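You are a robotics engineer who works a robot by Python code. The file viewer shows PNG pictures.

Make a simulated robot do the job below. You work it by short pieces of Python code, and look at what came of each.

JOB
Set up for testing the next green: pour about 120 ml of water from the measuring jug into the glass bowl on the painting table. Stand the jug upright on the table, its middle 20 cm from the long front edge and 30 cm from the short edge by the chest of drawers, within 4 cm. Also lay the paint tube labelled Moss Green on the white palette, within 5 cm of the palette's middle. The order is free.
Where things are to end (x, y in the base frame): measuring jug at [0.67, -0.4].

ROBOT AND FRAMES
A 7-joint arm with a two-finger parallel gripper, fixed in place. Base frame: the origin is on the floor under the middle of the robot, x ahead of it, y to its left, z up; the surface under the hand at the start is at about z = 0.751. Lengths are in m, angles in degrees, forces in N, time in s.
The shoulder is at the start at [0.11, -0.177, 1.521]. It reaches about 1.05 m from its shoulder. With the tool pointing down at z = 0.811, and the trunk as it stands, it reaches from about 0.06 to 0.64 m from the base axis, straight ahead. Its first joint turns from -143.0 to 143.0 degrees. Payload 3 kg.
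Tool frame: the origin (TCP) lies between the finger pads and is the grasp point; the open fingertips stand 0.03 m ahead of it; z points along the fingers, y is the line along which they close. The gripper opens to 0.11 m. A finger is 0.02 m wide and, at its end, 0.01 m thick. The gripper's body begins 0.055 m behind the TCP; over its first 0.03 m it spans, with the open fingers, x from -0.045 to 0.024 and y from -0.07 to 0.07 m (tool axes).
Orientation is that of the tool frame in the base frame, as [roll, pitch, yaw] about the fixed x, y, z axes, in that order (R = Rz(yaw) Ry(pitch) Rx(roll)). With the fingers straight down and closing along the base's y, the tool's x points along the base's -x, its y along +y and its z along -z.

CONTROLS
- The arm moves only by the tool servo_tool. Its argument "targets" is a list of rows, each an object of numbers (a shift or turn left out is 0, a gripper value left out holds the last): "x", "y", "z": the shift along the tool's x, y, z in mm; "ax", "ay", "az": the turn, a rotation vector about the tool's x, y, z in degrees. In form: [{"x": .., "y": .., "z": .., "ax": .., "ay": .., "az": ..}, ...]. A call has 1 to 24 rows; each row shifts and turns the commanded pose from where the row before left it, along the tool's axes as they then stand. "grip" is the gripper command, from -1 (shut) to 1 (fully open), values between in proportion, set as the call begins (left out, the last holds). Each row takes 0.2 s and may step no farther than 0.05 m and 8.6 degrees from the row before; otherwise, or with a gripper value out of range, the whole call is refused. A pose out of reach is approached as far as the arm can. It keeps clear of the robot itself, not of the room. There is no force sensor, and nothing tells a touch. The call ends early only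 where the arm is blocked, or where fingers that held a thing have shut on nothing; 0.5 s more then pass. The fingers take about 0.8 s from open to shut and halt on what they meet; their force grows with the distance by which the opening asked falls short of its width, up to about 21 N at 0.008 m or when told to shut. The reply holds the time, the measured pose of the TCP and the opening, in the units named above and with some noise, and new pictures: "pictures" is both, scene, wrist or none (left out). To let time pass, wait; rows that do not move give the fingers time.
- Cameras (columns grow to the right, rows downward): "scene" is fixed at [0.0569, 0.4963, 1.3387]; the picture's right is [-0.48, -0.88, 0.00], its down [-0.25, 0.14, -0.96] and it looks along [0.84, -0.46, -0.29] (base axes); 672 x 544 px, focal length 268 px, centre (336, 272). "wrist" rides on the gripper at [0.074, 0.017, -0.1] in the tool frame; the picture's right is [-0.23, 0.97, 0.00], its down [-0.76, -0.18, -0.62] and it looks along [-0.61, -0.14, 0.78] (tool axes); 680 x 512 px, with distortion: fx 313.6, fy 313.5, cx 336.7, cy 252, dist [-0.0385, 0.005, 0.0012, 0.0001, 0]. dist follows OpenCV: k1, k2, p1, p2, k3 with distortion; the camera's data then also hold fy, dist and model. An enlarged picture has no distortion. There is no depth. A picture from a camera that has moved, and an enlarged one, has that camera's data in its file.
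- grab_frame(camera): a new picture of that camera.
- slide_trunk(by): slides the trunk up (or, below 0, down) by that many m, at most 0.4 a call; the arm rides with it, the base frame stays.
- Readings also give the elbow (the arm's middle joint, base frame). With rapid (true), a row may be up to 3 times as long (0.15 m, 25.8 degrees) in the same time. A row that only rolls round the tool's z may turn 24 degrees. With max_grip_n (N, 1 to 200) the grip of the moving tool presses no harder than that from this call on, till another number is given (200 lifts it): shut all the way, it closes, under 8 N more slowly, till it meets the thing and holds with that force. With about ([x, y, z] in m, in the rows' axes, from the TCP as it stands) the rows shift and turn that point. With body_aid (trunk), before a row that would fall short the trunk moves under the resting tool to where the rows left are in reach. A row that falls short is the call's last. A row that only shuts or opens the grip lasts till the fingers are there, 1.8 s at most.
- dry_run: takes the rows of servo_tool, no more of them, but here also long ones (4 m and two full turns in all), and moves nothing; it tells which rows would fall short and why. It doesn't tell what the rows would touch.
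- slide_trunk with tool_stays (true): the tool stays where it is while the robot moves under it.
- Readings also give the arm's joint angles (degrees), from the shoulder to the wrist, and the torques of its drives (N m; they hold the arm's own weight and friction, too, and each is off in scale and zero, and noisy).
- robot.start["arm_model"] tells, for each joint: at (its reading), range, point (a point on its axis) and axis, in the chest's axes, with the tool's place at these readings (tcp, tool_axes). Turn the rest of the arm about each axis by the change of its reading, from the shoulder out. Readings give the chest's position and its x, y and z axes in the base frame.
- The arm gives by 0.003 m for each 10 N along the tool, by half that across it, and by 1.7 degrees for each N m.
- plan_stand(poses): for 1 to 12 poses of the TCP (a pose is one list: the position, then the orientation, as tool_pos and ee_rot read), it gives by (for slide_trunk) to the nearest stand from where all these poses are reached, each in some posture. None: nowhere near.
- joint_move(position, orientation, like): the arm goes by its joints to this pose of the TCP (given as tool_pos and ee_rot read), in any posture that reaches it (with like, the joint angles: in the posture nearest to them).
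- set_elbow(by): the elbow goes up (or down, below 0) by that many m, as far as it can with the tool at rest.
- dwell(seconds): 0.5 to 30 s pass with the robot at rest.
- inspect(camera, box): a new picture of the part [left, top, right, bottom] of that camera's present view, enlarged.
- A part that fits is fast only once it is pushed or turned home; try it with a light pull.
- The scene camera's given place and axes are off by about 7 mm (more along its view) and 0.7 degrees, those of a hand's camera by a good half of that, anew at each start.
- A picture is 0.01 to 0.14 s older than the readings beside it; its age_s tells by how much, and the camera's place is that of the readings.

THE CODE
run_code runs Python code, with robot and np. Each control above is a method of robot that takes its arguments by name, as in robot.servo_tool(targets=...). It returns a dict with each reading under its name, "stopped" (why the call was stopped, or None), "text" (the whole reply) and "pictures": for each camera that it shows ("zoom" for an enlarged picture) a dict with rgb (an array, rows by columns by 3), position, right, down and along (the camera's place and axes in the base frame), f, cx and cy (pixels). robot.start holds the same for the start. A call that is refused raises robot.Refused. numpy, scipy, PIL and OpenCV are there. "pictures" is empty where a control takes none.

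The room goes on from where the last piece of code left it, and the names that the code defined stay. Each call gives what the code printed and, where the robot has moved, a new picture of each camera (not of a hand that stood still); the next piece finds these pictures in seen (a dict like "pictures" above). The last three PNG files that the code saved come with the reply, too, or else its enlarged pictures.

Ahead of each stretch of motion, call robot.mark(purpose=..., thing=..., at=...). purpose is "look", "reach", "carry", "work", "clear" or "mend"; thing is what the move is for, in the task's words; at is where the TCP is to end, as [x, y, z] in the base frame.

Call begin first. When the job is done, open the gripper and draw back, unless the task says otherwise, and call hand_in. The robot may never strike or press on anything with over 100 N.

Request:
begin()

```text
The code runs in /workdir/runs/start0.
time_s: 0.0
tool_pos: [0.5115, -0.5647, 1.0306]
ee_rot: [179.8, 0.0, 180.0]
finger_gap: 0.1101
joint angles: [5.7, 12.9, 35.7, 16.6, 57.1, -39.4, -31.2]
joint torques: [-0.51, 15.83, 5.64, 1.43, 0.05, -0.08, 0.03]
elbow: [0.3273, -0.4503, 1.2342]
trunk travel left (down, up): [-0.828, 0.062]
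chest position: [0.0013, -0.0049, 1.4357]
chest axes: [[1.0, -0.0002, -0.0014], [0.0002, 1.0, 0.0026], [0.0014, -0.0026, 1.0]]
at 0 s; pictures: scene, wrist
```

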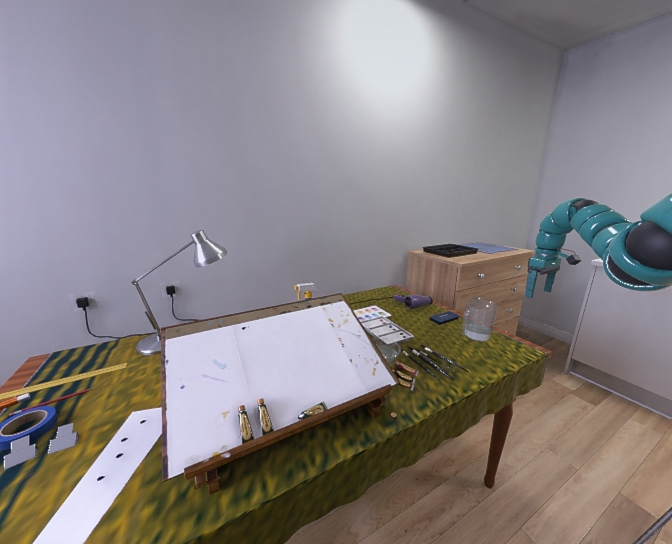

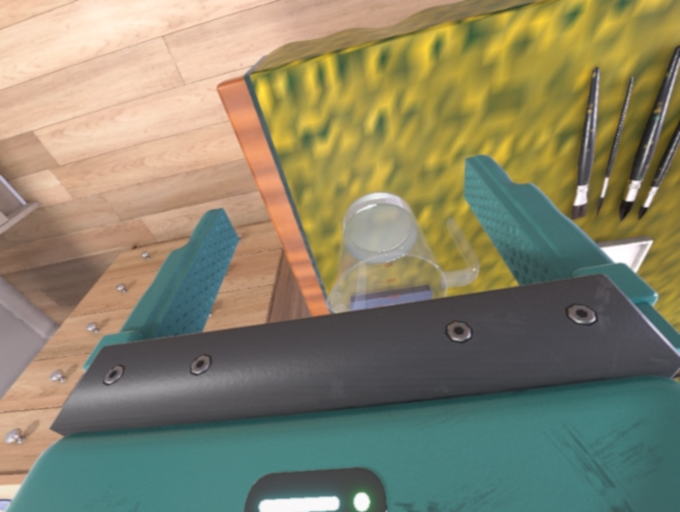

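```python
print(robot.start.keys())
print(robot.start['text'])
print(robot.start['arm_model'])
for k,v in robot.start['pictures'].items():
    print(k,{a:b for a,b in v.items() if a!='rgb'})
r=robot.inspect(camera='scene',box=[340,270,540,410])
print(r['text'], {a:b for a,b in r['pictures']['zoom'].items() if a!='rgb'})
Z1=r['pictures']['zoom']
r=robot.inspect(camera='scene',box=[220,380,340,460]); Z2=r['pictures']['zoom']
r=robot.inspect(camera='scene',box=[430,280,530,360]); Z3=r['pictures']['zoom']
```

```text
dict_keys(['stopped', 'text', 'time_s', 'tool_pos', 'ee_rot', 'finger_gap', 'joint angles', 'joint torques', 'elbow', 'trunk travel left (down, up)', 'chest position', 'chest axes', 'pictures', 'arm_model'])
time_s: 0.0
tool_pos: [0.5115, -0.5647, 1.0306]
ee_rot: [179.8, 0.0, 180.0]
finger_gap: 0.1101
joint angles: [5.7, 12.9, 35.7, 16.6, 57.1, -39.4, -31.2]
joint torques: [-0.51, 15.83, 5.64, 1.43, 0.05, -0.08, 0.03]
elbow: [0.3273, -0.4503, 1.2342]
trunk travel left (down, up): [-0.828, 0.062]
chest position: [0.0013, -0.0049, 1.4357]
chest axes: [[1.0, -0.0002, -0.0014], [0.0002, 1.0, 0.0026], [0.0014, -0.0026, 1.0]]
{'at': [5.7, 12.88, 35.73, 16.6, 57.11, -39.39, -31.24], 'range': [[-141.0, 141.0], [-24.0, 37.0], [-36.0, 36.0], [-17.0, 37.0], [-164.0, 164.0], [-39.0, 39.0], [-172.0, 172.0]], 'point': [[0.1079, -0.1733, 0.0857], [0.1508, -0.1781, -0.1214], [0.2205, -0.2235, -0.2134], [0.3246, -0.4474, -0.2033], [0.3736, -0.4771, -0.1724], [0.5082, -0.5588, -0.2069], [0.5083, -0.5591, -0.2669]], 'axis': [[0.0014, -0.0026, -1.0], [-0.2982, -2.9851, 0.0073], [-1.5525, 0.152, -1.2516], [-2.4873, -1.0225, 2.961], [0.7529, -0.4552, 0.4753], [-1.556, -2.5649, 0.0081], [0.0018, -0.0042, -1.0]], 'slides': [False, False, False, False, False, False, False], 'tcp': [0.5085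, -0.5597, -0.4019], 'tool_axes': [[-1.0, 0.0001, -0.0018], [0.0001, 1.0, -0.0042], [0.0018, -0.0042, -1.0]]}
scene {'position': array([0.0569, 0.4963, 1.3387]), 'right': array([-0.4805, -0.877 ,  0.    ]), 'down': array([-0.2518,  0.138 , -0.9579]), 'along': array([ 0.8401, -0.4603, -0.2871]), 'f': 268.4, 'cx': 336.0, 'cy': 272.0, 'age_s': 0.114}
wrist {'position': array([ 0.4377, -0.5507,  1.13  ]), 'right': array([2.262e-01, 9.741e-01, 1.000e-04]), 'down': array([ 0.7626, -0.1771,  0.6222]), 'along': array([ 0.6061, -0.1407, -0.7828]), 'f': 313.6, 'cx': 336.7, 'cy': 252.0, 'fy': 313.5, 'dist': array([-0.0385,  0.005 ,  0.0012,  0.0001,  0.    ]), 'model': 'radial', 'age_s': 0.118}
3.36 times; it has an f, cx and cy of its own {'position': array([0.0569, 0.4963, 1.3387]), 'right': array([-0.4805, -0.877 ,  0.    ]), 'down': array([-0.2518,  0.138 , -0.9579]), 'along': array([ 0.8401, -0.4603, -0.2871]), 'f': 901.9, 'cx': -13.4, 'cy': 43.5, 'age_s': 0.114}
at 0 s; pictures: 002_zoom.png, 003_zoom.png, 004_zoom.png
```

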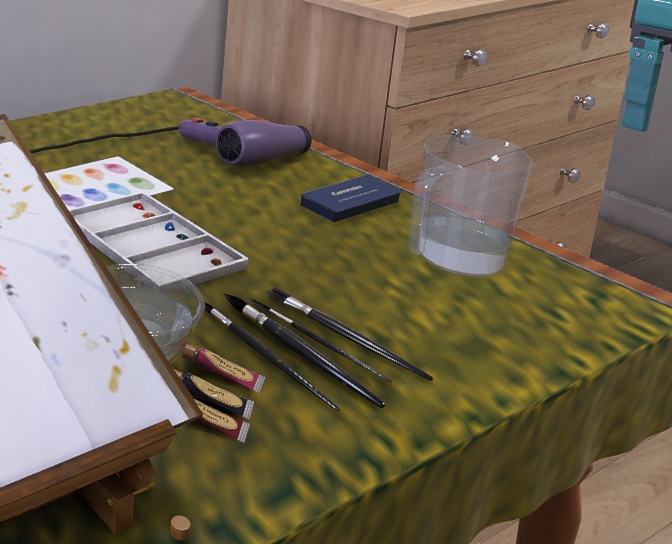

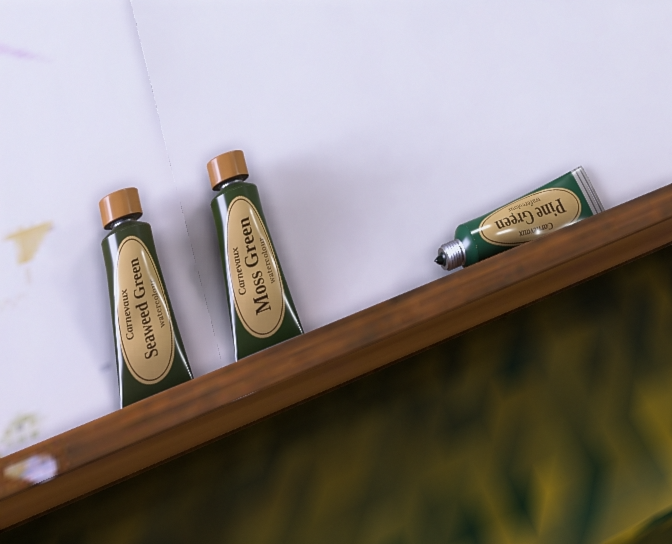

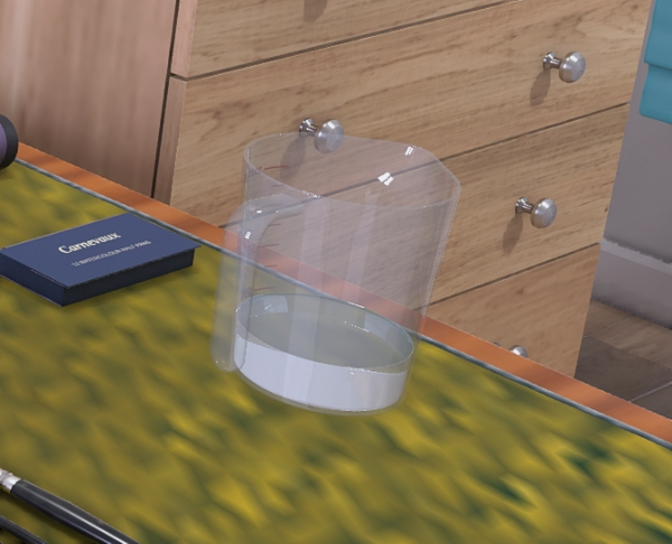

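```python
r=robot.inspect(camera='wrist',box=[310,170,500,320]); W1=r['pictures']['zoom']
print({a:b for a,b in W1.items() if a!='rgb'})
r=robot.inspect(camera='scene',box=[452,292,508,346]); Z4=r['pictures']['zoom']
print({a:b for a,b in Z4.items() if a!='rgb'})
r=robot.inspect(camera='scene',box=[345,300,445,390]); Z5=r['pictures']['zoom']
print({a:b for a,b in Z5.items() if a!='rgb'})
```

```text
{'position': array([ 0.4377, -0.5507,  1.13  ]), 'right': array([2.262e-01, 9.741e-01, 1.000e-04]), 'down': array([ 0.7626, -0.1771,  0.6222]), 'along': array([ 0.6061, -0.1407, -0.7828]), 'f': 1059.4, 'cx': 105.6, 'cy': 281.0, 'age_s': 0.118}
{'position': array([0.0569, 0.4963, 1.3387]), 'right': array([-0.4805, -0.877 ,  0.    ]), 'down': array([-0.2518,  0.138 , -0.9579]), 'along': array([ 0.8401, -0.4603, -0.2871]), 'f': 2704.2, 'cx': -1114.7, 'cy': -201.5, 'age_s': 0.114}
{'position': array([0.0569, 0.4963, 1.3387]), 'right': array([-0.4805, -0.877 ,  0.    ]), 'down': array([-0.2518,  0.138 , -0.9579]), 'along': array([ 0.8401, -0.4603, -0.2871]), 'f': 1622.5, 'cx': -20.6, 'cy': -169.2, 'age_s': 0.114}
at 0 s; pictures: 005_zoom.png, 006_zoom.png, 007_zoom.png
```

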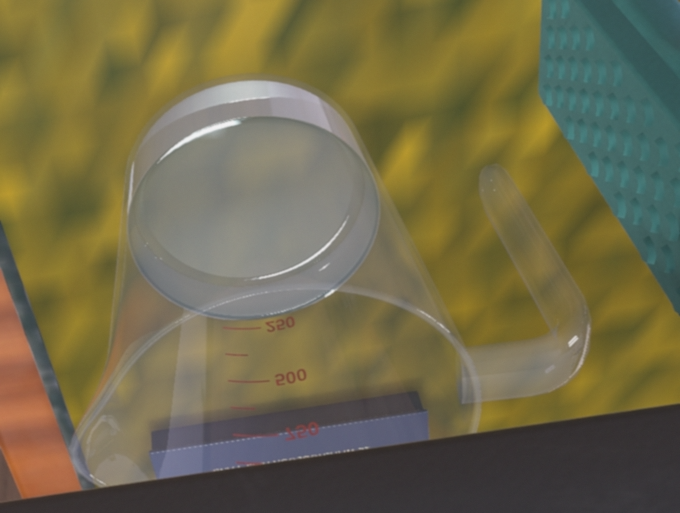

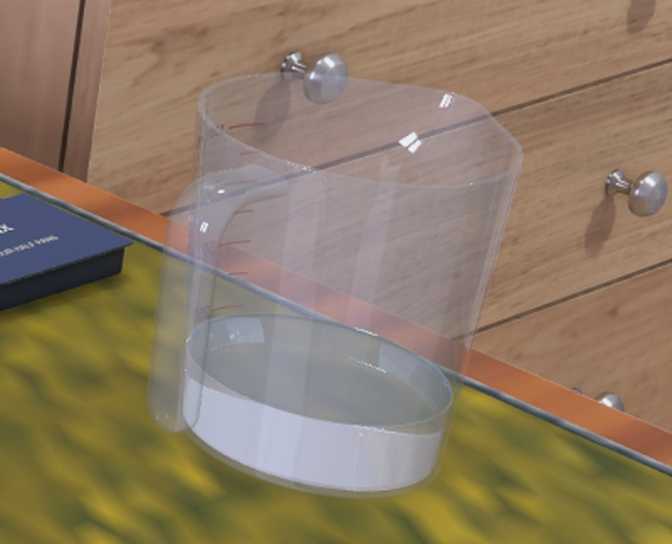

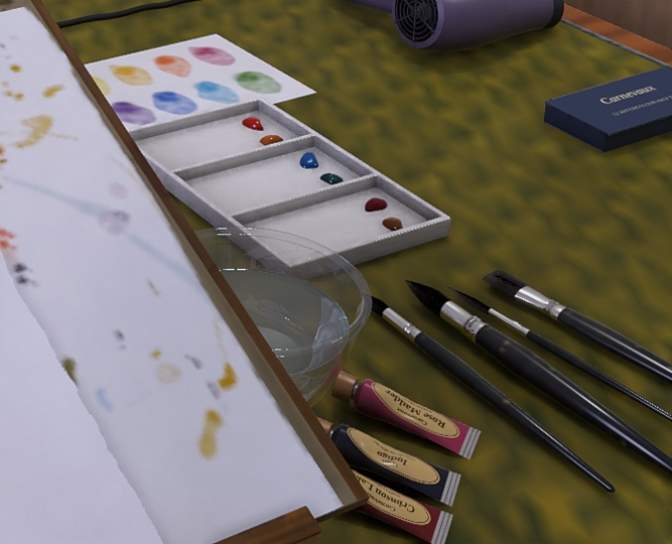

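```python
import cv2
from PIL import Image, ImageDraw
from scipy.spatial.transform import Rotation as Rot
from scipy.optimize import least_squares
np.set_printoptions(precision=4,suppress=True,linewidth=150)
def ray(c,u,v):
    fy=c.get('fy',c['f'])
    if 'dist' in c and c['dist'] is not None:
        K=np.array([[c['f'],0,c['cx']],[0,fy,c['cy']],[0,0,1.]])
        x,y=cv2.undistortPoints(np.array([[[u,v]]],float),K,np.array(c['dist'],float))[0,0]
    else:
        x=(u-c['cx'])/c['f']; y=(v-c['cy'])/fy
    d=x*np.array(c['right'])+y*np.array(c['down'])+np.array(c['along'])
    return np.array(c['position']),d/np.linalg.norm(d)
def onz(c,u,v,z):
    o,d=ray(c,u,v); return o+d*(z-o[2])/d[2]
def proj(c,P):
    P=np.atleast_2d(P)-np.array(c['position'])
    X=P@np.array(c['right']);Y=P@np.array(c['down']);Z=P@np.array(c['along'])
    x=X/Z;y=Y/Z
    if 'dist' in c and c['dist'] is not None:
        k1,k2,p1,p2,k3=c['dist']; r2=x*x+y*y; s=1+k1*r2+k2*r2**2+k3*r2**3
        x,y=x*s+2*p1*x*y+p2*(r2+2*x*x), y*s+p1*(r2+2*y*y)+2*p2*x*y
    return np.stack([c['f']*x+c['cx'],c.get('fy',c['f'])*y+c['cy']],-1)
def tri(obs):
    A=np.zeros((3,3));b=np.zeros(3)
    rs=[ray(*o) for o in obs]
    for o,d in rs:
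        M=np.eye(3)-np.outer(d,d);A+=M;b+=M@o
    p=np.linalg.solve(A,b)
    return p,[round(float(np.linalg.norm(np.cross(p-o,d))),4) for o,d in rs]
S0=robot.start['pictures']['scene']; W0=robot.start['pictures']['wrist']
T=0.751
print('jug base',tri([(W1,248,178),(Z4,312,418)]))
print('jug water',tri([(W1,255,217),(Z4,320,372)]))
print('handle tip',tri([(W1,490,170),(Z4,168,425)]))
print('spout',tri([(W1,78,470),(Z4,465,93)]))
print('table corner',onz(W0,218,88,T),onz(S0,551,352,T))
for n,p in dict(p1=(450,218),p2=(258,101),p3=(293,268),p4=(130,133)).items(): print(n,onz(Z5,*p,T+0.014))
print('pal base',onz(Z5,448,236,T))
for z in (0.79,0.80,0.81,0.82): print('bowl rim',z,[onz(Z5,*p,z) for p in [(200,230),(300,241),(370,300),(345,352),(290,372)]])
for p in [(265,400),(268,434)]: print([onz(S0,*p,z) for z in (0.8,0.85,0.9)])
r=robot.inspect(camera='scene',box=[140,280,420,510]); Z6=r['pictures']['zoom']
r=robot.inspect(camera='scene',box=[364,328,414,372]); Z7=r['pictures']['zoom']
r=robot.inspect(camera='scene',box=[500,180,672,320]); Z8=r['pictures']['zoom']
```

```text
jug base (array([ 0.6837, -0.5486,  0.7482]), [0.0073, 0.0073])
jug water (array([ 0.6852, -0.549 ,  0.7715]), [0.0092, 0.0092])
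handle tip (array([ 0.6873, -0.4547,  0.7692]), [0.0075, 0.0075])
spout (array([ 0.6849, -0.62  ,  0.8899]), [0.0108, 0.0108])
table corner [ 0.476  -0.6941  0.751 ] [ 0.4471 -0.6549  0.751 ]
p1 [ 0.7696 -0.2621  0.765 ]
p2 [ 0.9762 -0.2589  0.765 ]
p3 [ 0.7718 -0.1273  0.765 ]
p4 [ 0.9795 -0.1396  0.765 ]
pal base [ 0.7698 -0.262   0.751 ]
bowl rim 0.79 [array([ 0.8051, -0.0763,  0.79  ]), array([ 0.7634, -0.1244,  0.79  ]), array([ 0.6907, -0.118 ,  0.79  ]), array([ 0.6574, -0.0697,  0.79  ]), array([ 0.6576, -0.0303,  0.79  ])]
bowl rim 0.8 [array([ 0.7914, -0.0659,  0.8   ]), array([ 0.7505, -0.1131,  0.8   ]), array([ 0.6792, -0.1068,  0.8   ]), array([ 0.6464, -0.0594,  0.8   ]), array([ 0.6467, -0.0207,  0.8   ])]
bowl rim 0.81 [array([ 0.7778, -0.0555,  0.81  ]), array([ 0.7377, -0.1018,  0.81  ]), array([ 0.6676, -0.0956,  0.81  ]), array([ 0.6355, -0.0491,  0.81  ]), array([ 0.6357, -0.0111,  0.81  ])]
bowl rim 0.82 [array([ 0.7642, -0.045 ,  0.82  ]), array([ 0.7248, -0.0904,  0.82  ]), array([ 0.6561, -0.0844,  0.82  ]), array([ 0.6246, -0.0388,  0.82  ]), array([ 0.6248, -0.0015,  0.82  ])]
[array([0.6703, 0.3786, 0.8   ]), array([0.6134, 0.3896, 0.85  ]), array([0.5565, 0.4005, 0.9   ])]
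[array([0.5611, 0.3999, 0.8   ]), array([0.5143, 0.4089, 0.85  ]), array([0.4675, 0.4178, 0.9   ])]
at 0 s; pictures: 008_zoom.png, 009_zoom.png, 010_zoom.png
```

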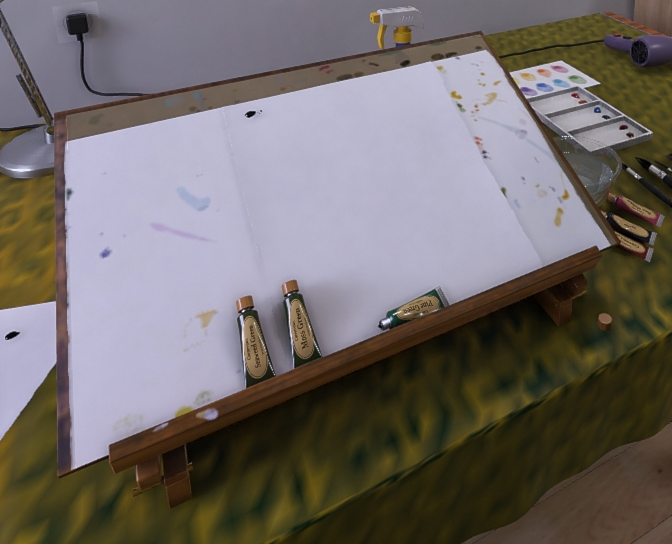

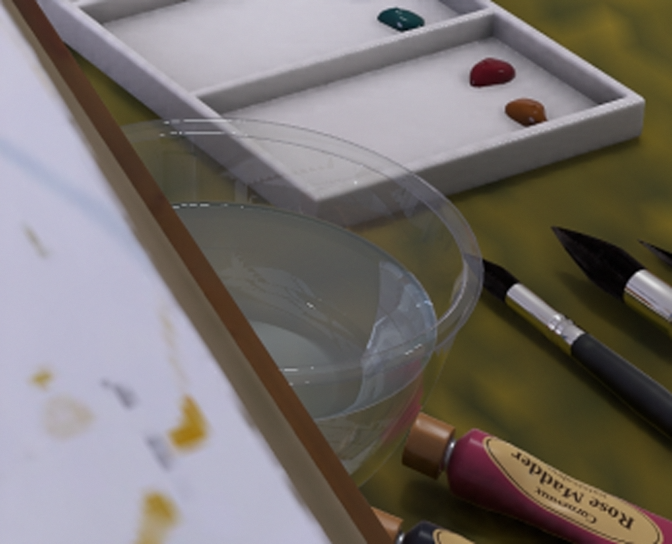

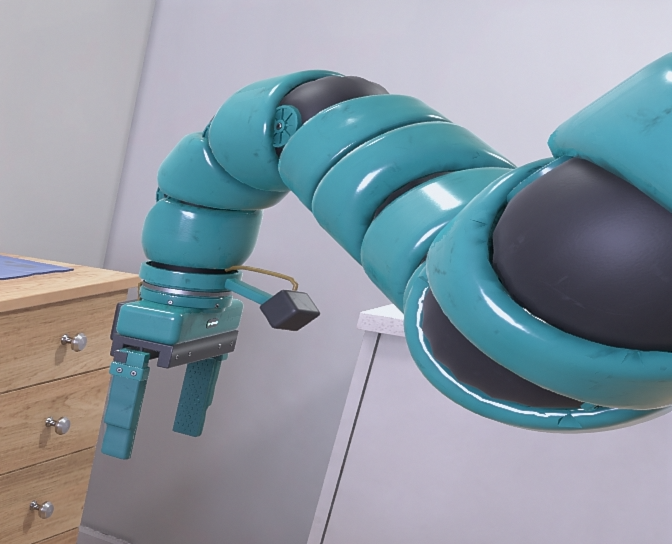

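```python
AM=robot.start['arm_model']
q0=np.array(AM['at']); RNG=np.array(AM['range']); PT=np.array(AM['point']); AX=np.array(AM['axis'])
CH0=np.array(robot.start['chest position']); CA0=np.array(robot.start['chest axes']).T
def fk(q,dz=0,allp=False):
    R=np.eye(3);t=np.zeros(3);pts=[]
    for i in range(7):
        pts.append(R@PT[i]+t)
        Ri=Rot.from_rotvec(AX[i]*np.radians(q[i]-q0[i])).as_matrix()
        t=t+R@(PT[i]-Ri@PT[i]);R=R@Ri
    p=R@np.array(AM['tcp'])+t; Rt=R@np.array(AM['tool_axes']).T
    c=CH0+[0,0,dz]
    if allp: return CA0@p+c,CA0@Rt,np.array(pts)@CA0.T+c
    return CA0@p+c,CA0@Rt
print(fk(q0,0,True), np.linalg.norm(AX,axis=1))
NRM=np.linalg.norm(AX,axis=1)
def eul(R): return Rot.from_matrix(R).as_euler('xyz',degrees=True)
def Rof(e): return Rot.from_euler('xyz',e,degrees=True).as_matrix()
def ik(p,R,qi,dz=0,w=0.002,qref=None):
    qref=qi if qref is None else qref
    def f(q):
        pp,RR=fk(q,dz)
        return np.r_[(pp-p)*5,Rot.from_matrix(RR@R.T).as_rotvec(),w*np.radians(q-qref)*NRM]
    s=least_squares(f,np.clip(qi,RNG[:,0]+.01,RNG[:,1]-.01),bounds=(RNG[:,0],RNG[:,1]))
    e=f(s.x); return s.x,np.linalg.norm(e[:3])/5,np.degrees(np.linalg.norm(e[3:6]))
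print([m for m in dir(robot) if not m.startswith('_')])
r=robot.inspect(camera='wrist',box=[425,205,495,300]); W2=r['pictures']['zoom']
r=robot.inspect(camera='wrist',box=[320,235,420,318]); W3=r['pictures']['zoom']
r=robot.inspect(camera='wrist',box=[330,183,440,273]); W4=r['pictures']['zoom']
```

```text
(array([ 0.5091, -0.5637,  1.0316]), array([[-1.    ,  0.0003,  0.0004],
       [ 0.0003,  1.    , -0.0016],
       [-0.0004, -0.0016, -1.    ]]), array([[ 0.1093, -0.1784,  1.5208],
       [ 0.1519, -0.1827,  1.3136],
       [ 0.2215, -0.2279,  1.2214],
       [ 0.3255, -0.4518,  1.2308],
       [ 0.3746, -0.4816,  1.2615],
       [ 0.5091, -0.5633,  1.2266],
       [ 0.5091, -0.5634,  1.1666]])) [1. 3. 2. 4. 1. 3. 1.]
['Refused', 'start']
at 0 s; pictures: 011_zoom.png, 012_zoom.png, 013_zoom.png
```

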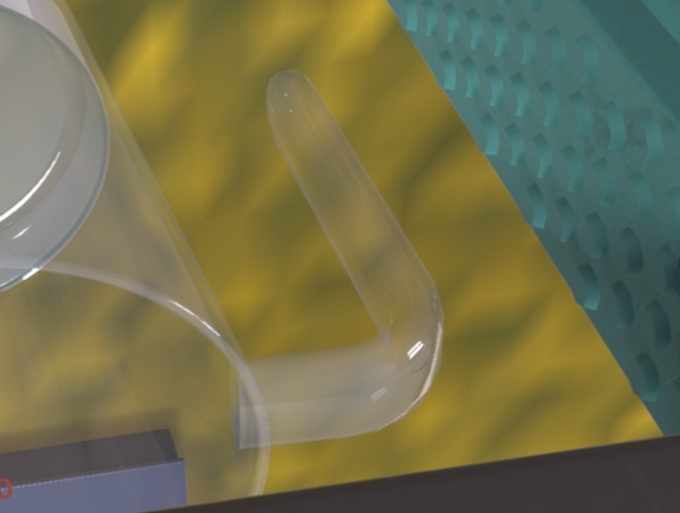

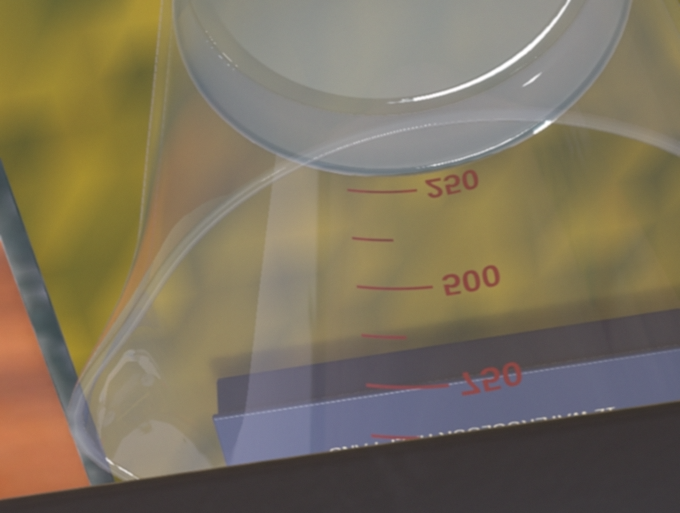

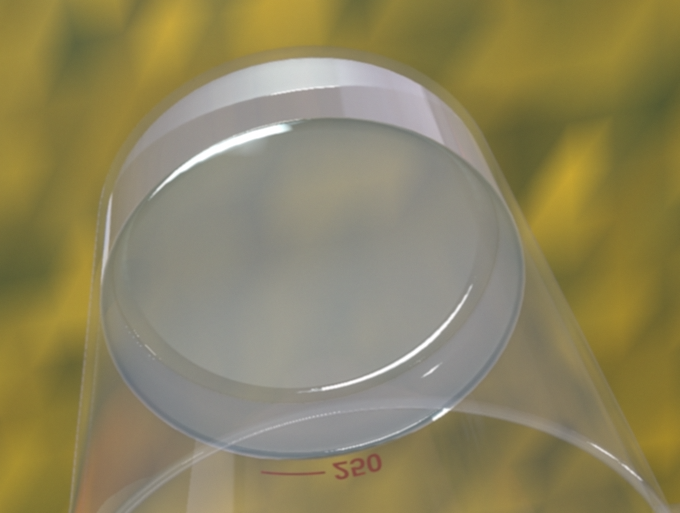

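```python
def zoom(cam,box): return robot.inspect(camera=cam,box=[int(b) for b in box])['pictures']['zoom']
W5=zoom('wrist',[540,40,680,290])
Z9=zoom('scene',[392,335,478,400])
Z10=zoom('scene',[515,250,575,302])
```

```text
at 0 s; pictures: 014_zoom.png, 015_zoom.png, 016_zoom.png
```

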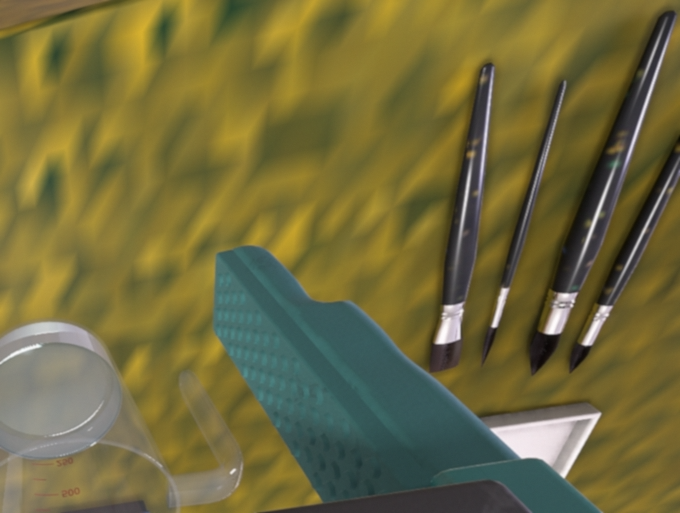

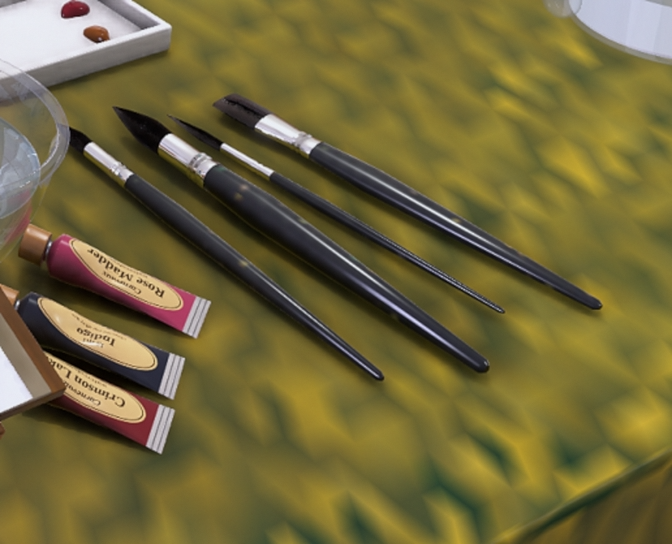

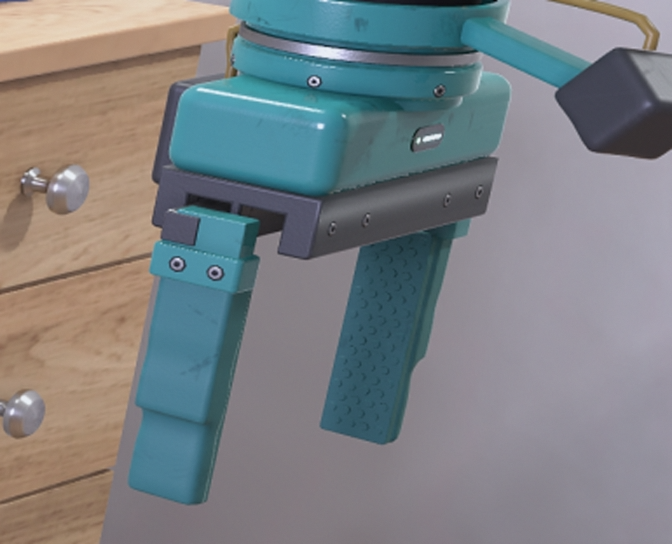

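```python
W6=zoom('wrist',[0,195,260,455])
Z11=zoom('scene',[455,250,565,365])
W7=zoom('wrist',[190,50,510,260])
```

```text
at 0 s; pictures: 017_zoom.png, 018_zoom.png, 019_zoom.png
```

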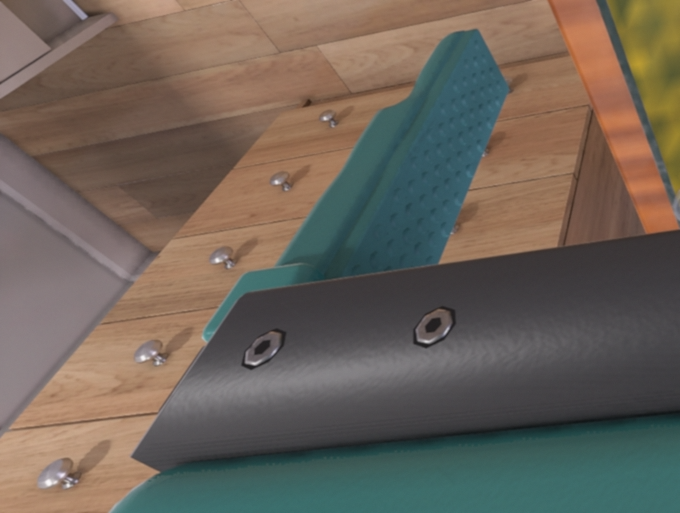

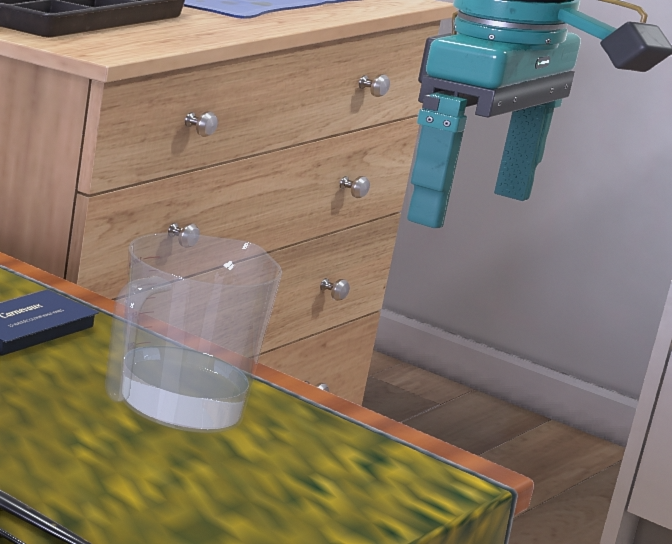

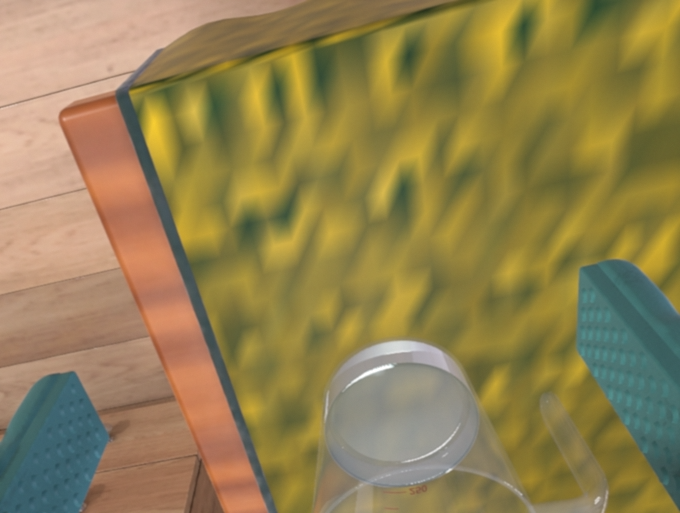

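```python
def adj(c,d):
    B=np.array([c['right'],c['down'],c['along']]).T
    U,_,Vt=np.linalg.svd(B);B=U@Vt
    B2=B@Rot.from_rotvec(d[:3]).as_matrix()
    c2=dict(c);c2['right'],c2['down'],c2['along']=B2.T;c2['position']=np.array(c['position'])+B@d[3:6]
    return c2
def isS(c): return np.linalg.norm(np.array(c['position'])-S0['position'])<0.03
P0=np.array(robot.start['tool_pos']);R0=Rof(robot.start['ee_rot'])
LM={'b1':[(W5,488,66),(Z9,599,305)],'b2':[(W5,564,82),(Z9,503,311)],'b3':[(W5,669,15),(Z9,485,368)],
'b3t':[(W5,533,375),(Z9,113,107)],'b2t':[(W5,483,366),(Z9,168,116)],'pc':[(W5,601,412),(Z7,320,201)],
'tc':[(W7,61,120),(Z11,533,479)],'cc':[(W7,122,94),(Z11,514,491)],
'k1':[(W6,55,474),(Z11,380,85)],'k2':[(W6,148,352),(Z11,360,187)],'k3':[(W6,221,256),(Z11,340,289)]}
ZP={'tc':(0.75,0.002),'cc':(0.751,0.002),'b2':(0.754,0.002),'b2t':(0.754,0.002),'b1':(0.756,0.003),'b3':(0.757,0.003)}
def toolpts(t):
    a,b,x,z,w=t
    return {'s1':[x,-a,z],'s2':[x,-b,z],'s3':[x,b,z],'s4':[x,a,z],'f1':[w,-0.055,0.03],'f2':[-w,-0.055,0.03],'f3':[w,0.055,0.03],'f4':[-w,0.055,0.03]}
TO=[('s1',W0,114,375,P0,R0),('s2',W0,201,365,P0,R0),('s3',W0,459,331,P0,R0),('s4',W0,582,314,P0,R0),
('s4',Z10,333,228,P0,R0),('s3',Z10,367,219,P0,R0),('s2',Z10,448,200,P0,R0),('s1',Z10,480,191,P0,R0),
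('f1',W6,477,29,P0,R0),('f2',W6,509,90,P0,R0),('f1',Z10,385,444,P0,R0),('f2',Z10,321,428,P0,R0),('f3',W5,217,254,P0,R0),('f4',W5,214,330,P0,R0)]
def ba(verbose=True):
    names=list(LM)
    x0=np.r_[np.zeros(12),[0.05,0.028,0.024,-0.062,0.012],np.concatenate([tri(LM[n])[0] for n in names])]
    def f(x,pr=False):
        ds,dw=x[:6],x[6:12]; out=[ds[:3]/np.radians(0.6),ds[3:]/[0.006,0.006,0.01],dw[:3]/np.radians(0.35),dw[3:]/[0.003,0.003,0.005]]
        tp=toolpts(x[12:17])
        for n,c,u,v,P,R in TO:
            e=(proj(adj(c,ds if isS(c) else dw),P+R@np.array(tp[n]))[0]-[u,v])
            dist=np.linalg.norm(P+R@np.array(tp[n])-c['position'])
            out.append(e/(c['f']*(0.0007 if isS(c) else 0.0004)/dist+1))
            if pr: print(n,e)
        for i,n in enumerate(names):
            X=x[17+3*i:20+3*i];es=[]
            for c,u,v in LM[n]:
                e=proj(adj(c,ds if isS(c) else dw),X)[0]-[u,v];out.append(e/(1.5+c['f']*0.0005));es.append(np.round(e,1))
            if n in ZP: out.append([(X[2]-ZP[n][0])/ZP[n][1]])
            if pr: print(n,X,es)
        return np.concatenate(out)
    s=least_squares(f,x0,loss='soft_l1',x_scale=0.01)
    if verbose: f(s.x,True);print(np.degrees(s.x[:3]),s.x[3:6],np.degrees(s.x[6:9]),s.x[9:12],s.x[12:17],s.cost)
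    return s.x[:6],s.x[6:12]
DS,DW=ba()
def C(c): return adj(c,DS if isS(c) else DW)
```

```text
s1 [-0.1242  0.1403]
s2 [-0.3968 -0.0833]
s3 [-0.034   0.6963]
s4 [0.2532 0.3495]
s4 [0.4165 0.344 ]
s3 [0.5836 0.8464]
s2 [-0.345 -0.068]
s1 [-0.5994  1.0367]
f1 [1.8007 0.0074]
f2 [ 1.4048 -0.7477]
f1 [-0.0015 -1.3582]
f2 [ 0.5442 -2.5186]
f3 [-1.4233 -0.8665]
f4 [-0.7733  0.2504]
b1 [ 0.5486 -0.2932  0.7551] [array([0.2, 0.3]), array([0.4, 0.1])]
b2 [ 0.5655 -0.2519  0.7553] [array([-0.2,  0.1]), array([-0.2,  0.7])]
b3 [ 0.5439 -0.2127  0.7565] [array([-0.2, -0.5]), array([-0.5, -0.7])]
b3t [ 0.7612 -0.2094  0.7616] [array([0.1, 0.4]), array([0.2, 0.4])]
b2t [ 0.7523 -0.239   0.7529] [array([0.3, 0.3]), array([ 0.5, -0.2])]
pc [ 0.8055 -0.1519  0.7642] [array([-0., -0.]), array([-0., -0.])]
tc [ 0.4811 -0.6954  0.7499] [array([-0.5, -0.6]), array([-1.8, -0.4])]
cc [ 0.4773 -0.6589  0.7514] [array([0. , 0.2]), array([0.1, 0.5])]
k1 [ 1.0311 -1.4714  0.8493] [array([-0. ,  0.4]), array([0.1, 0.9])]
k2 [ 1.0312 -1.4726  0.6935] [array([0. , 0.1]), array([0.1, 0.1])]
k3 [ 1.0289 -1.4699  0.5304] [array([0.1, 0.3]), array([0.2, 0.2])]
[ 0.3927 -0.0104 -0.1503] [ 0.0035 -0.0058  0.0277] [-0.2744  0.0403 -0.2137] [0.0006 0.0005 0.0033] [ 0.0459  0.0252  0.022  -0.0627  0.0096] 6.163398679703899
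at 0 s; pictures: none, as the robot has not moved
```

```python
def circ(cx,cy,z,r,n=360):
    a=np.linspace(0,2*np.pi,n);return np.c_[cx+r*np.cos(a),cy+r*np.sin(a),np.full(n,z)]
def cdist(c,P,pts):
    uv=proj(c,P);out=[]
    a=uv[:-1];b=uv[1:];d=b-a;L=(d**2).sum(1)+1e-12
    for p in pts:
        t=np.clip(((p-a)*d).sum(1)/L,0,1);e=p-(a+t[:,None]*d);D=np.linalg.norm(e,axis=1);i=D.argmin()
        out.append(D[i]*np.sign(d[i,0]*e[i,1]-d[i,1]*e[i,0]))
    return np.array(out)
def overlay(c,curves,name,pts=(),enh=False,sc=1.5):
    im=np.array(c['rgb']).astype(np.uint8).copy()
    if enh:
        l=cv2.cvtColor(im,cv2.COLOR_RGB2LAB);l[...,0]=cv2.createCLAHE(4,(6,6)).apply(l[...,0]);im=cv2.cvtColor(l,cv2.COLOR_LAB2RGB)
    im=cv2.resize(im,None,fx=sc,fy=sc,interpolation=cv2.INTER_CUBIC)
    cc=C(c)
    for P in curves:
        for u,v in proj(cc,P):
            if abs(u)<5000 and abs(v)<5000: cv2.circle(im,(int(round(u*sc)),int(round(v*sc))),1,(255,0,0),-1)
    for P in pts:
        u,v=proj(cc,P)[0];cv2.drawMarker(im,(int(u*sc),int(v*sc)),(0,255,255),cv2.MARKER_CROSS,10,1)
    Image.fromarray(im).save(name)
JO={'wt':[(W4,[(330,118),(430,139),(500,195),(524,262),(500,345),(440,413),(380,447),(300,458),(200,432),(130,370),(103,290),(125,220),(200,150)]),
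          (Z4,[(186,348),(215,320),(280,315),(365,331),(430,366),(453,402),(430,426),(370,430),(290,415),(220,387)])],
    'wb':[(W4,[(325,58),(240,69),(160,121),(400,77),(455,118)]),(Z4,[(200,436),(260,474),(330,490),(390,488),(430,470)])],
    'ob':[(W4,[(325,46),(230,60),(150,112),(410,68),(465,110)]),(Z4,[(330,498),(390,496),(260,482)])],
    'rim':[(W3,[(500,116),(600,124),(670,149),(400,128),(310,160),(230,212)]),(W2,[(100,273),(200,320),(250,378),(267,440)]),(Z4,[(198,100),(225,79),(270,74),(300,168),(370,182),(440,185),(500,175)])]}
def fj(x,pr=False):
    cx,cy=x[:2];out=[]
    for i,k in enumerate(JO):
        for c,pts in JO[k]:
            e=cdist(C(c),circ(cx,cy,x[2+2*i],x[3+2*i]),np.array(pts,float));out.append(e)
            if pr:print(k,np.round(e,1))
    return np.concatenate(out)
s=least_squares(fj,[0.69,-0.55,0.785,0.048,0.755,0.046,0.751,0.048,0.9,0.058],x_scale=0.01,loss='soft_l1',f_scale=2);fj(s.x,True);J=s.x;print(J)
cur=[circ(J[0],J[1],J[2+2*i],J[3+2*i],90) for i in range(4)]
print('handle tip',tri([(C(W2),286,78),(C(Z4),166,428)]))
print('spout',tri([(C(W3),70,425),(C(Z4),465,93)]))
print('250',tri([(C(W3),348,190),(C(Z4),243,306)]))
print('500',tri([(C(W3),357,287),(C(Z4),249,241)]))
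print('375',tri([(C(W3),353,238),(C(Z4),247,273)]))
print('625',tri([(C(W3),362,336),(C(Z4),253,211)]))
overlay(W1,cur,'a.png',enh=True);overlay(Z4,cur,'b.png',enh=True)
```

```text
wt [-2.4 -2.   0.   0.7 -3.6 -0.6  3.3  0.5 -5.6 -7.5  0.2  1.8  0.8]
wt [ 1.   0.6  1.3  2.9  0.8  2.7  4.4  1.1 -0.9  0.6]
wb [ 1.4  2.8 -0.2 -0.2 -1.2]
wb [-2.3  1.2 -0.1 -2.7 -0.3]
ob [-0.2  1.2  0.6 -0.9 -0.1]
ob [ 0.1 -3.1  1.2]
rim [-0.   0.1 -4.   0.6 -0.9 -3.7]
rim [ 2.8  1.8  0.5 -0.4]
rim [ 2.8  1.1 -1.1  2.8  1.7 -0.4 -1.6]
[ 0.6941 -0.5489  0.7837  0.0498  0.7533  0.0474  0.751   0.0498  0.8953  0.0585]
handle tip (array([ 0.6936, -0.4545,  0.7798]), [0.0019, 0.0019])
spout (array([ 0.6921, -0.62  ,  0.8956]), [0.0012, 0.0012])
250 (array([ 0.7432, -0.5689,  0.7866]), [0.0001, 0.0001])
500 (array([ 0.7456, -0.5698,  0.8168]), [0.0003, 0.0003])
375 (array([ 0.744 , -0.5693,  0.8023]), [0.0001, 0.0001])
625 (array([ 0.7463, -0.5702,  0.831 ]), [0.0001, 0.0001])
at 0 s; pictures: a.png, b.png
```

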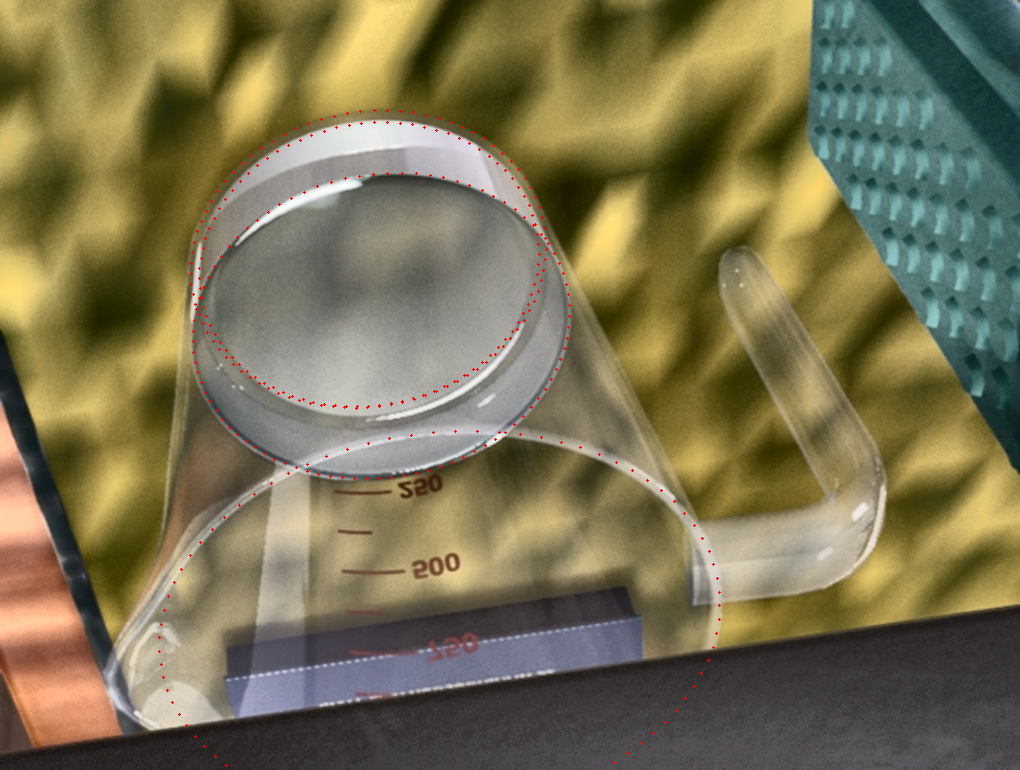

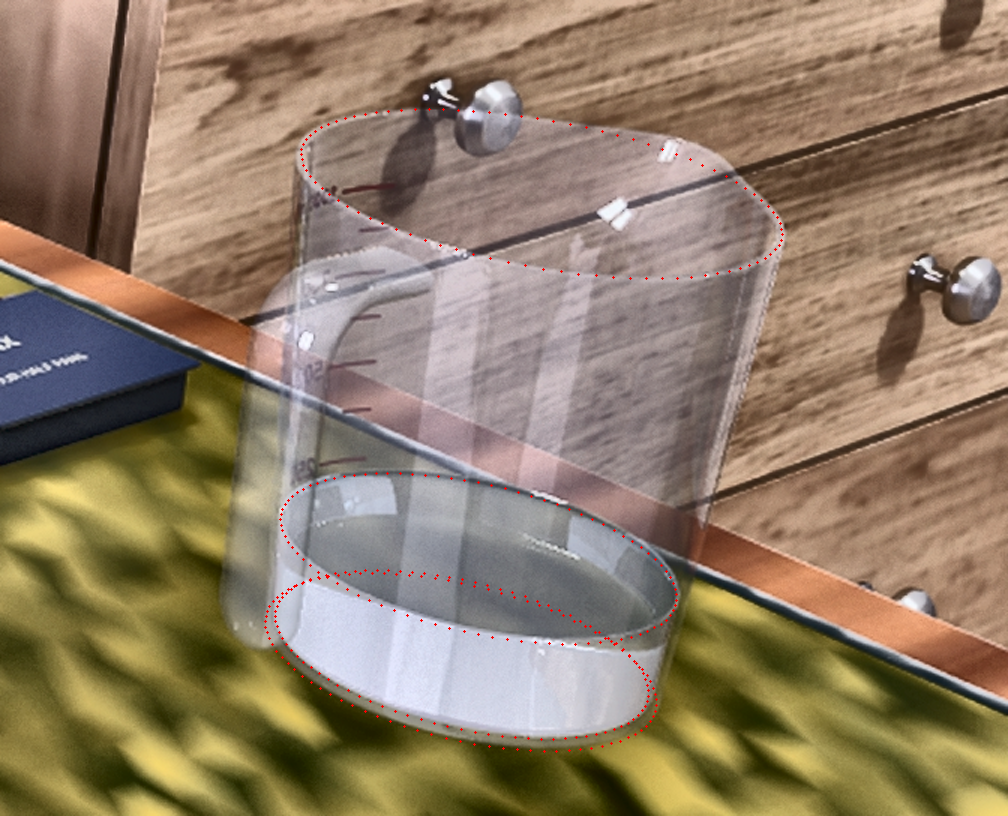

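```python
def onplane(c,u,v,p,n):
    o,d=ray(C(c),u,v);n=np.array(n,float);return o+d*((np.array(p)-o)@n)/(d@n)
def OZ(c,u,v,z): return onz(C(c),u,v,z)
for p in [(290,95),(335,185),(400,300),(412,350),(385,382),(330,392),(245,403)]: print('handle',p,onplane(W2,*p,[0.695,0,0],[1,0,0]))
print('palette',[OZ(Z5,*p,0.7645) for p in [(450,218),(258,101),(293,268),(130,133)]])
print('easel feet',OZ(Z6,171,507,T),OZ(Z6,191,499,T),OZ(Z6,560,327,T),OZ(Z6,571,320,T))
for z in (0.78,0.79,0.80,0.81,0.82): print('board front',z,OZ(Z6,58,477,z),OZ(Z6,619,244,z))
for z in (0.92,0.96,1.0,1.04): print('board top',z,OZ(Z6,55,113,z),OZ(Z6,481,32,z))
def Rtool(yaw,down,flip=False):
    # fingers point toward heading yaw, 'down' degrees below level; camera side (tool +x) up unless flip
    a,b=np.radians([yaw,down]);z=np.array([np.cos(a)*np.cos(b),np.sin(a)*np.cos(b),-np.sin(b)])
    x=np.array([np.cos(a)*np.sin(b),np.sin(a)*np.sin(b),np.cos(b)])*(-1 if flip else 1)
    return np.array([x,np.cross(z,x),z]).T
def pose(p,R): return [float(v) for v in np.r_[p,eul(R)]]
def ps(*pr):
    r=robot.plan_stand(poses=[pose(p,R) for p,R in pr]);return r
r=ps(([0.694,-0.457,0.84],Rtool(-90,90)));print(r)
for d in (0,10,20,45,70,80): print(d,ps(([0.694,-0.457,0.86],Rtool(-90,d)))['text'])
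for d in (20,30,40,50,60,70): print('pal',d,ps(([0.9,-0.2,0.785],Rtool(0,d)))['text'])
for d in (20,30,40,50,60,70): print('tube',d,ps(([0.6,0.39,0.86],Rtool(0,d)))['text'])
```

```text
handle (290, 95) [ 0.695  -0.4548  0.782 ]
handle (335, 185) [ 0.695  -0.4551  0.8191]
handle (400, 300) [ 0.695 -0.454  0.86 ]
handle (412, 350) [ 0.695  -0.4565  0.8749]
handle (385, 382) [ 0.695  -0.4642  0.8826]
handle (330, 392) [ 0.695  -0.475   0.8829]
handle (245, 403) [ 0.695  -0.4914  0.8823]
palette [array([ 0.8032, -0.2888,  0.7645]), array([ 1.0134, -0.2866,  0.7645]), array([ 0.8043, -0.1518,  0.7645]), array([ 1.0156, -0.1652,  0.7645])]
easel feet [0.5484 0.5122 0.751 ] [0.5471 0.4964 0.751 ] [0.5449 0.1041 0.751 ] [0.547  0.0868 0.751 ]
board front 0.78 [0.5969 0.5927 0.78  ] [ 0.5938 -0.0247  0.78  ]
board front 0.79 [0.5876 0.5907 0.79  ] [ 0.5846 -0.0156  0.79  ]
board front 0.8 [0.5783 0.5887 0.8   ] [ 0.5753 -0.0065  0.8   ]
board front 0.81 [0.569  0.5866 0.81  ] [0.5661 0.0025 0.81  ]
board front 0.82 [0.5597 0.5846 0.82  ] [0.5568 0.0116 0.82  ]
board top 0.92 [1.0333 0.5989 0.92  ] [ 1.0263 -0.065   0.92  ]
board top 0.96 [0.9417 0.5874 0.96  ] [ 0.9353 -0.0127  0.96  ]
board top 1.0 [0.8501 0.576  1.    ] [0.8444 0.0397 1.    ]
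board top 1.04 [0.7585 0.5645 1.04  ] [0.7534 0.092  1.04  ]
{'stopped': None, 'text': 'by: -0.3', 'by': -0.3, 'pictures': {}}
code9:17: UserWarning: Gimbal lock detected. Setting third angle to zero since it is not possible to uniquely determine all angles.
  r=robot.plan_stand(poses=[pose(p,R) for p,R in pr]);return r
0 by: -0.3
10 by: -0.3
20 by: -0.3
45 by: -0.2
70 by: -0.2
80 by: -0.2
pal 20 by: -0.4
pal 30 by: -0.4
pal 40 by: -0.4
pal 50 by: -0.4
pal 60 by: -0.5
pal 70 by: None
tube 20 by: -0.4
tube 30 by: -0.4
tube 40 by: -0.4
tube 50 by: -0.4
tube 60 by: -0.4
tube 70 by: -0.3
at 0 s; pictures: scene, wrist
```

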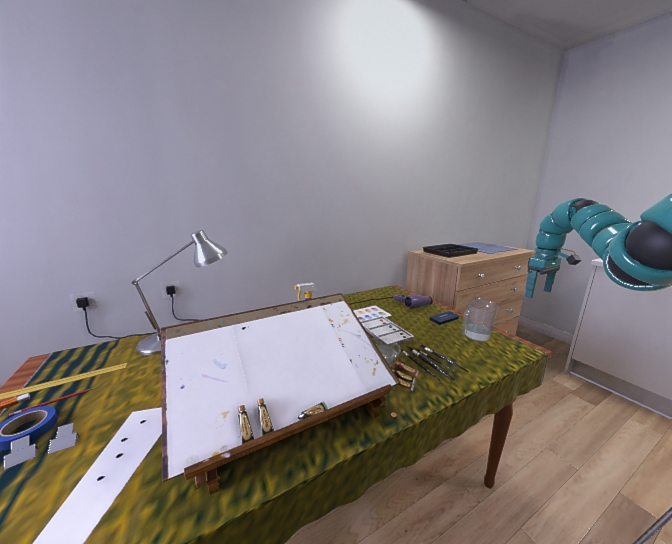

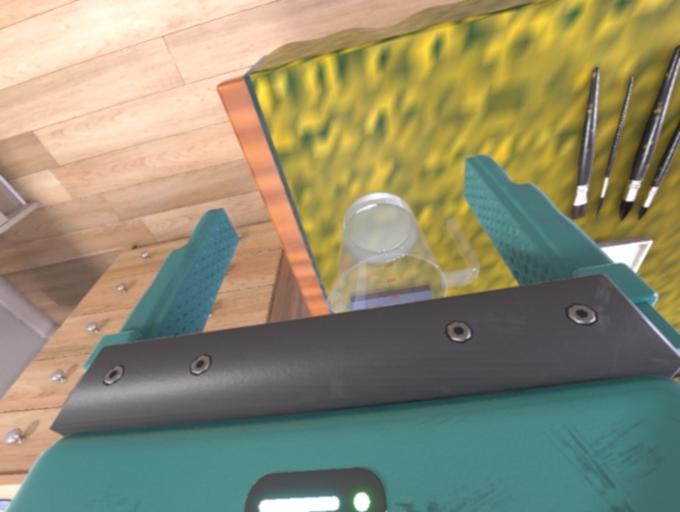

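```python
import warnings;warnings.filterwarnings('ignore')
rng=np.random.default_rng(0)
def iks(p,R,dz,n=12):
    out=[]
    for i in range(n):
        q,ep,er=ik(np.array(p),R,rng.uniform(RNG[:,0],RNG[:,1])*0.7,dz,w=0.002,qref=RNG.mean(1))
        out.append((round(ep,4),round(er,1),tuple(np.round(q).astype(int).tolist())))
    return sorted(set(out))
for nm,p,R,dz in [('top',[0.694,-0.457,0.84],Rtool(-90,90),-0.3),('top',[0.694,-0.457,0.84],Rtool(-90,90),-0.2),('pal60',[0.9,-0.2,0.785],Rtool(0,60),-0.5),('pal60',[0.9,-0.2,0.785],Rtool(0,60),-0.4),('pal50',[0.9,-0.2,0.785],Rtool(0,50),-0.4),('pal40',[0.9,-0.2,0.785],Rtool(0,40),-0.4),('pal70',[0.9,-0.2,0.785],Rtool(0,70),-0.5),('hor',[0.694,-0.46,0.88],Rtool(-90,12),-0.3),('tube',[0.6,0.39,0.86],Rtool(0,65),-0.3)]:
    print(nm,dz,iks(p,R,dz)[:4])
rimo=[(125,125),(180,119),(240,121),(310,135),(380,161),(440,200),(472,238),(484,272),(476,308),(445,347),(400,372),(350,383),(295,384)]
wat=[(178,206),(240,205),(300,215),(360,238),(410,274),(435,315),(430,355),(400,390),(360,408),(318,418)]
for z in (0.80,0.81,0.82,0.83):
    s=least_squares(lambda x:cdist(C(Z7),circ(x[0],x[1],z,x[2]),np.array(rimo,float)),[0.74,-0.06,0.075],x_scale=0.01)
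    s2=least_squares(lambda x:cdist(C(Z7),circ(s.x[0],s.x[1],x[0],x[1]),np.array(wat,float)),[z-0.02,0.065],x_scale=0.01)
    print(z,s.x,np.abs(s.fun).max(),s2.x,np.abs(s2.fun).max())
```

```text
top -0.3 [(np.float64(0.0146), np.float64(4.1), (13, 25, 7, 11, 4, -39, -114)), (np.float64(0.0195), np.float64(6.6), (-2, 23, 16, -1, -164, 21, 55)), (np.float64(0.0243), np.float64(10.8), (36, 24, -10, -2, 164, 20, 80))]
top -0.2 [(np.float64(0.0174), np.float64(4.7), (13, 22, 7, 11, 6, -36, -114)), (np.float64(0.0193), np.float64(5.8), (3, 21, 12, -3, -164, 17, 56)), (np.float64(0.0249), np.float64(9.4), (33, 22, -7, -3, 164, 15, 80))]
pal60 -0.5 [(np.float64(0.0512), np.float64(14.2), (-16, 28, 9, -3, -164, 9, -14)), (np.float64(0.0516), np.float64(15.5), (-6, 29, 3, -5, 164, 8, 14)), (np.float64(0.0519), np.float64(14.0), (-6, 28, 2, 11, -4, -29, -172)), (np.float64(0.052), np.float64(13.2), (-15, 28, 11, 11, 7, -29, 172))]
pal60 -0.4 [(np.float64(0.0465), np.float64(12.0), (-7, 25, 3, 11, -3, -27, -172)), (np.float64(0.0466), np.float64(11.0), (-15, 25, 8, -3, -164, 7, -12)), (np.float64(0.0471), np.float64(11.3), (-14, 25, 11, 10, 10, -26, 172)), (np.float64(0.0473), np.float64(13.0), (-4, 26, 2, -4, 164, 6, 15))]
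pal50 -0.4 [(np.float64(0.0318), np.float64(6.6), (-14, 24, 8, -3, -164, 5, -12)), (np.float64(0.0318), np.float64(8.3), (-6, 25, 2, 11, -5, -24, -172)), (np.float64(0.0331), np.float64(8.5), (-3, 25, 2, -4, 164, 4, 16)), (np.float64(0.1439), np.float64(26.6), (-116, -24, 36, -14, 164, -23, 172))]
pal40 -0.4 [(np.float64(0.0173), np.float64(3.0), (-13, 24, 6, -3, -164, 2, -12)), (np.float64(0.0183), np.float64(5.1), (-4, 24, 0, 11, -7, -21, -172)), (np.float64(0.0187), np.float64(4.1), (-16, 25, 12, 10, 14, -20, 172)), (np.float64(0.0193), np.float64(4.5), (-3, 25, 2, -4, 164, 1, 16))]
pal70 -0.5 [(np.float64(0.0664), np.float64(19.3), (-15, 28, 9, -3, -164, 11, -13)), (np.float64(0.0666), np.float64(20.4), (-8, 29, 4, -5, 164, 10, 13)), (np.float64(0.0676), np.float64(18.5), (-7, 28, 3, 11, -2, -31, -172))]
hor -0.3 [(np.float64(0.0), np.float64(0.0), (-15, 22, 7, 4, -72, -30, -81)), (np.float64(0.0), np.float64(0.0), (6, 20, 7, 5, 107, 23, 95)), (np.float64(0.0586), np.float64(35.9), (-33, 24, 36, -8, 40, 11, -172)), (np.float64(0.083), np.float64(37.3), (67, 0, -36, 2, 164, -29, -71))]
tube -0.3 [(np.float64(0.0449), np.float64(11.5), (-68, 25, 6, 11, -17, -31, -129)), (np.float64(0.0453), np.float64(11.5), (-68, 24, 10, -3, 162, 12, 60)), (np.float64(0.053), np.float64(18.3), (-88, 21, 22, -1, -164, 12, 36)), (np.float64(0.158), np.float64(38.0), (141, -24, 3, -4, -21, 11, 49))]
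0.8 [ 0.7531 -0.0746  0.0713] 5.143395629664783 [0.7795 0.0583] 5.320108549428531
0.81 [ 0.7406 -0.0643  0.0699] 5.143395575879655 [0.7899 0.0572] 5.320108527607333
0.82 [ 0.728  -0.0539  0.0686] 5.143395749730599 [0.8002 0.0562] 5.320108635709742
0.83 [ 0.7155 -0.0436  0.0673] 5.143395837996346 [0.8106 0.0551] 5.320108717114673
at 0 s; pictures: none, as the robot has not moved
```

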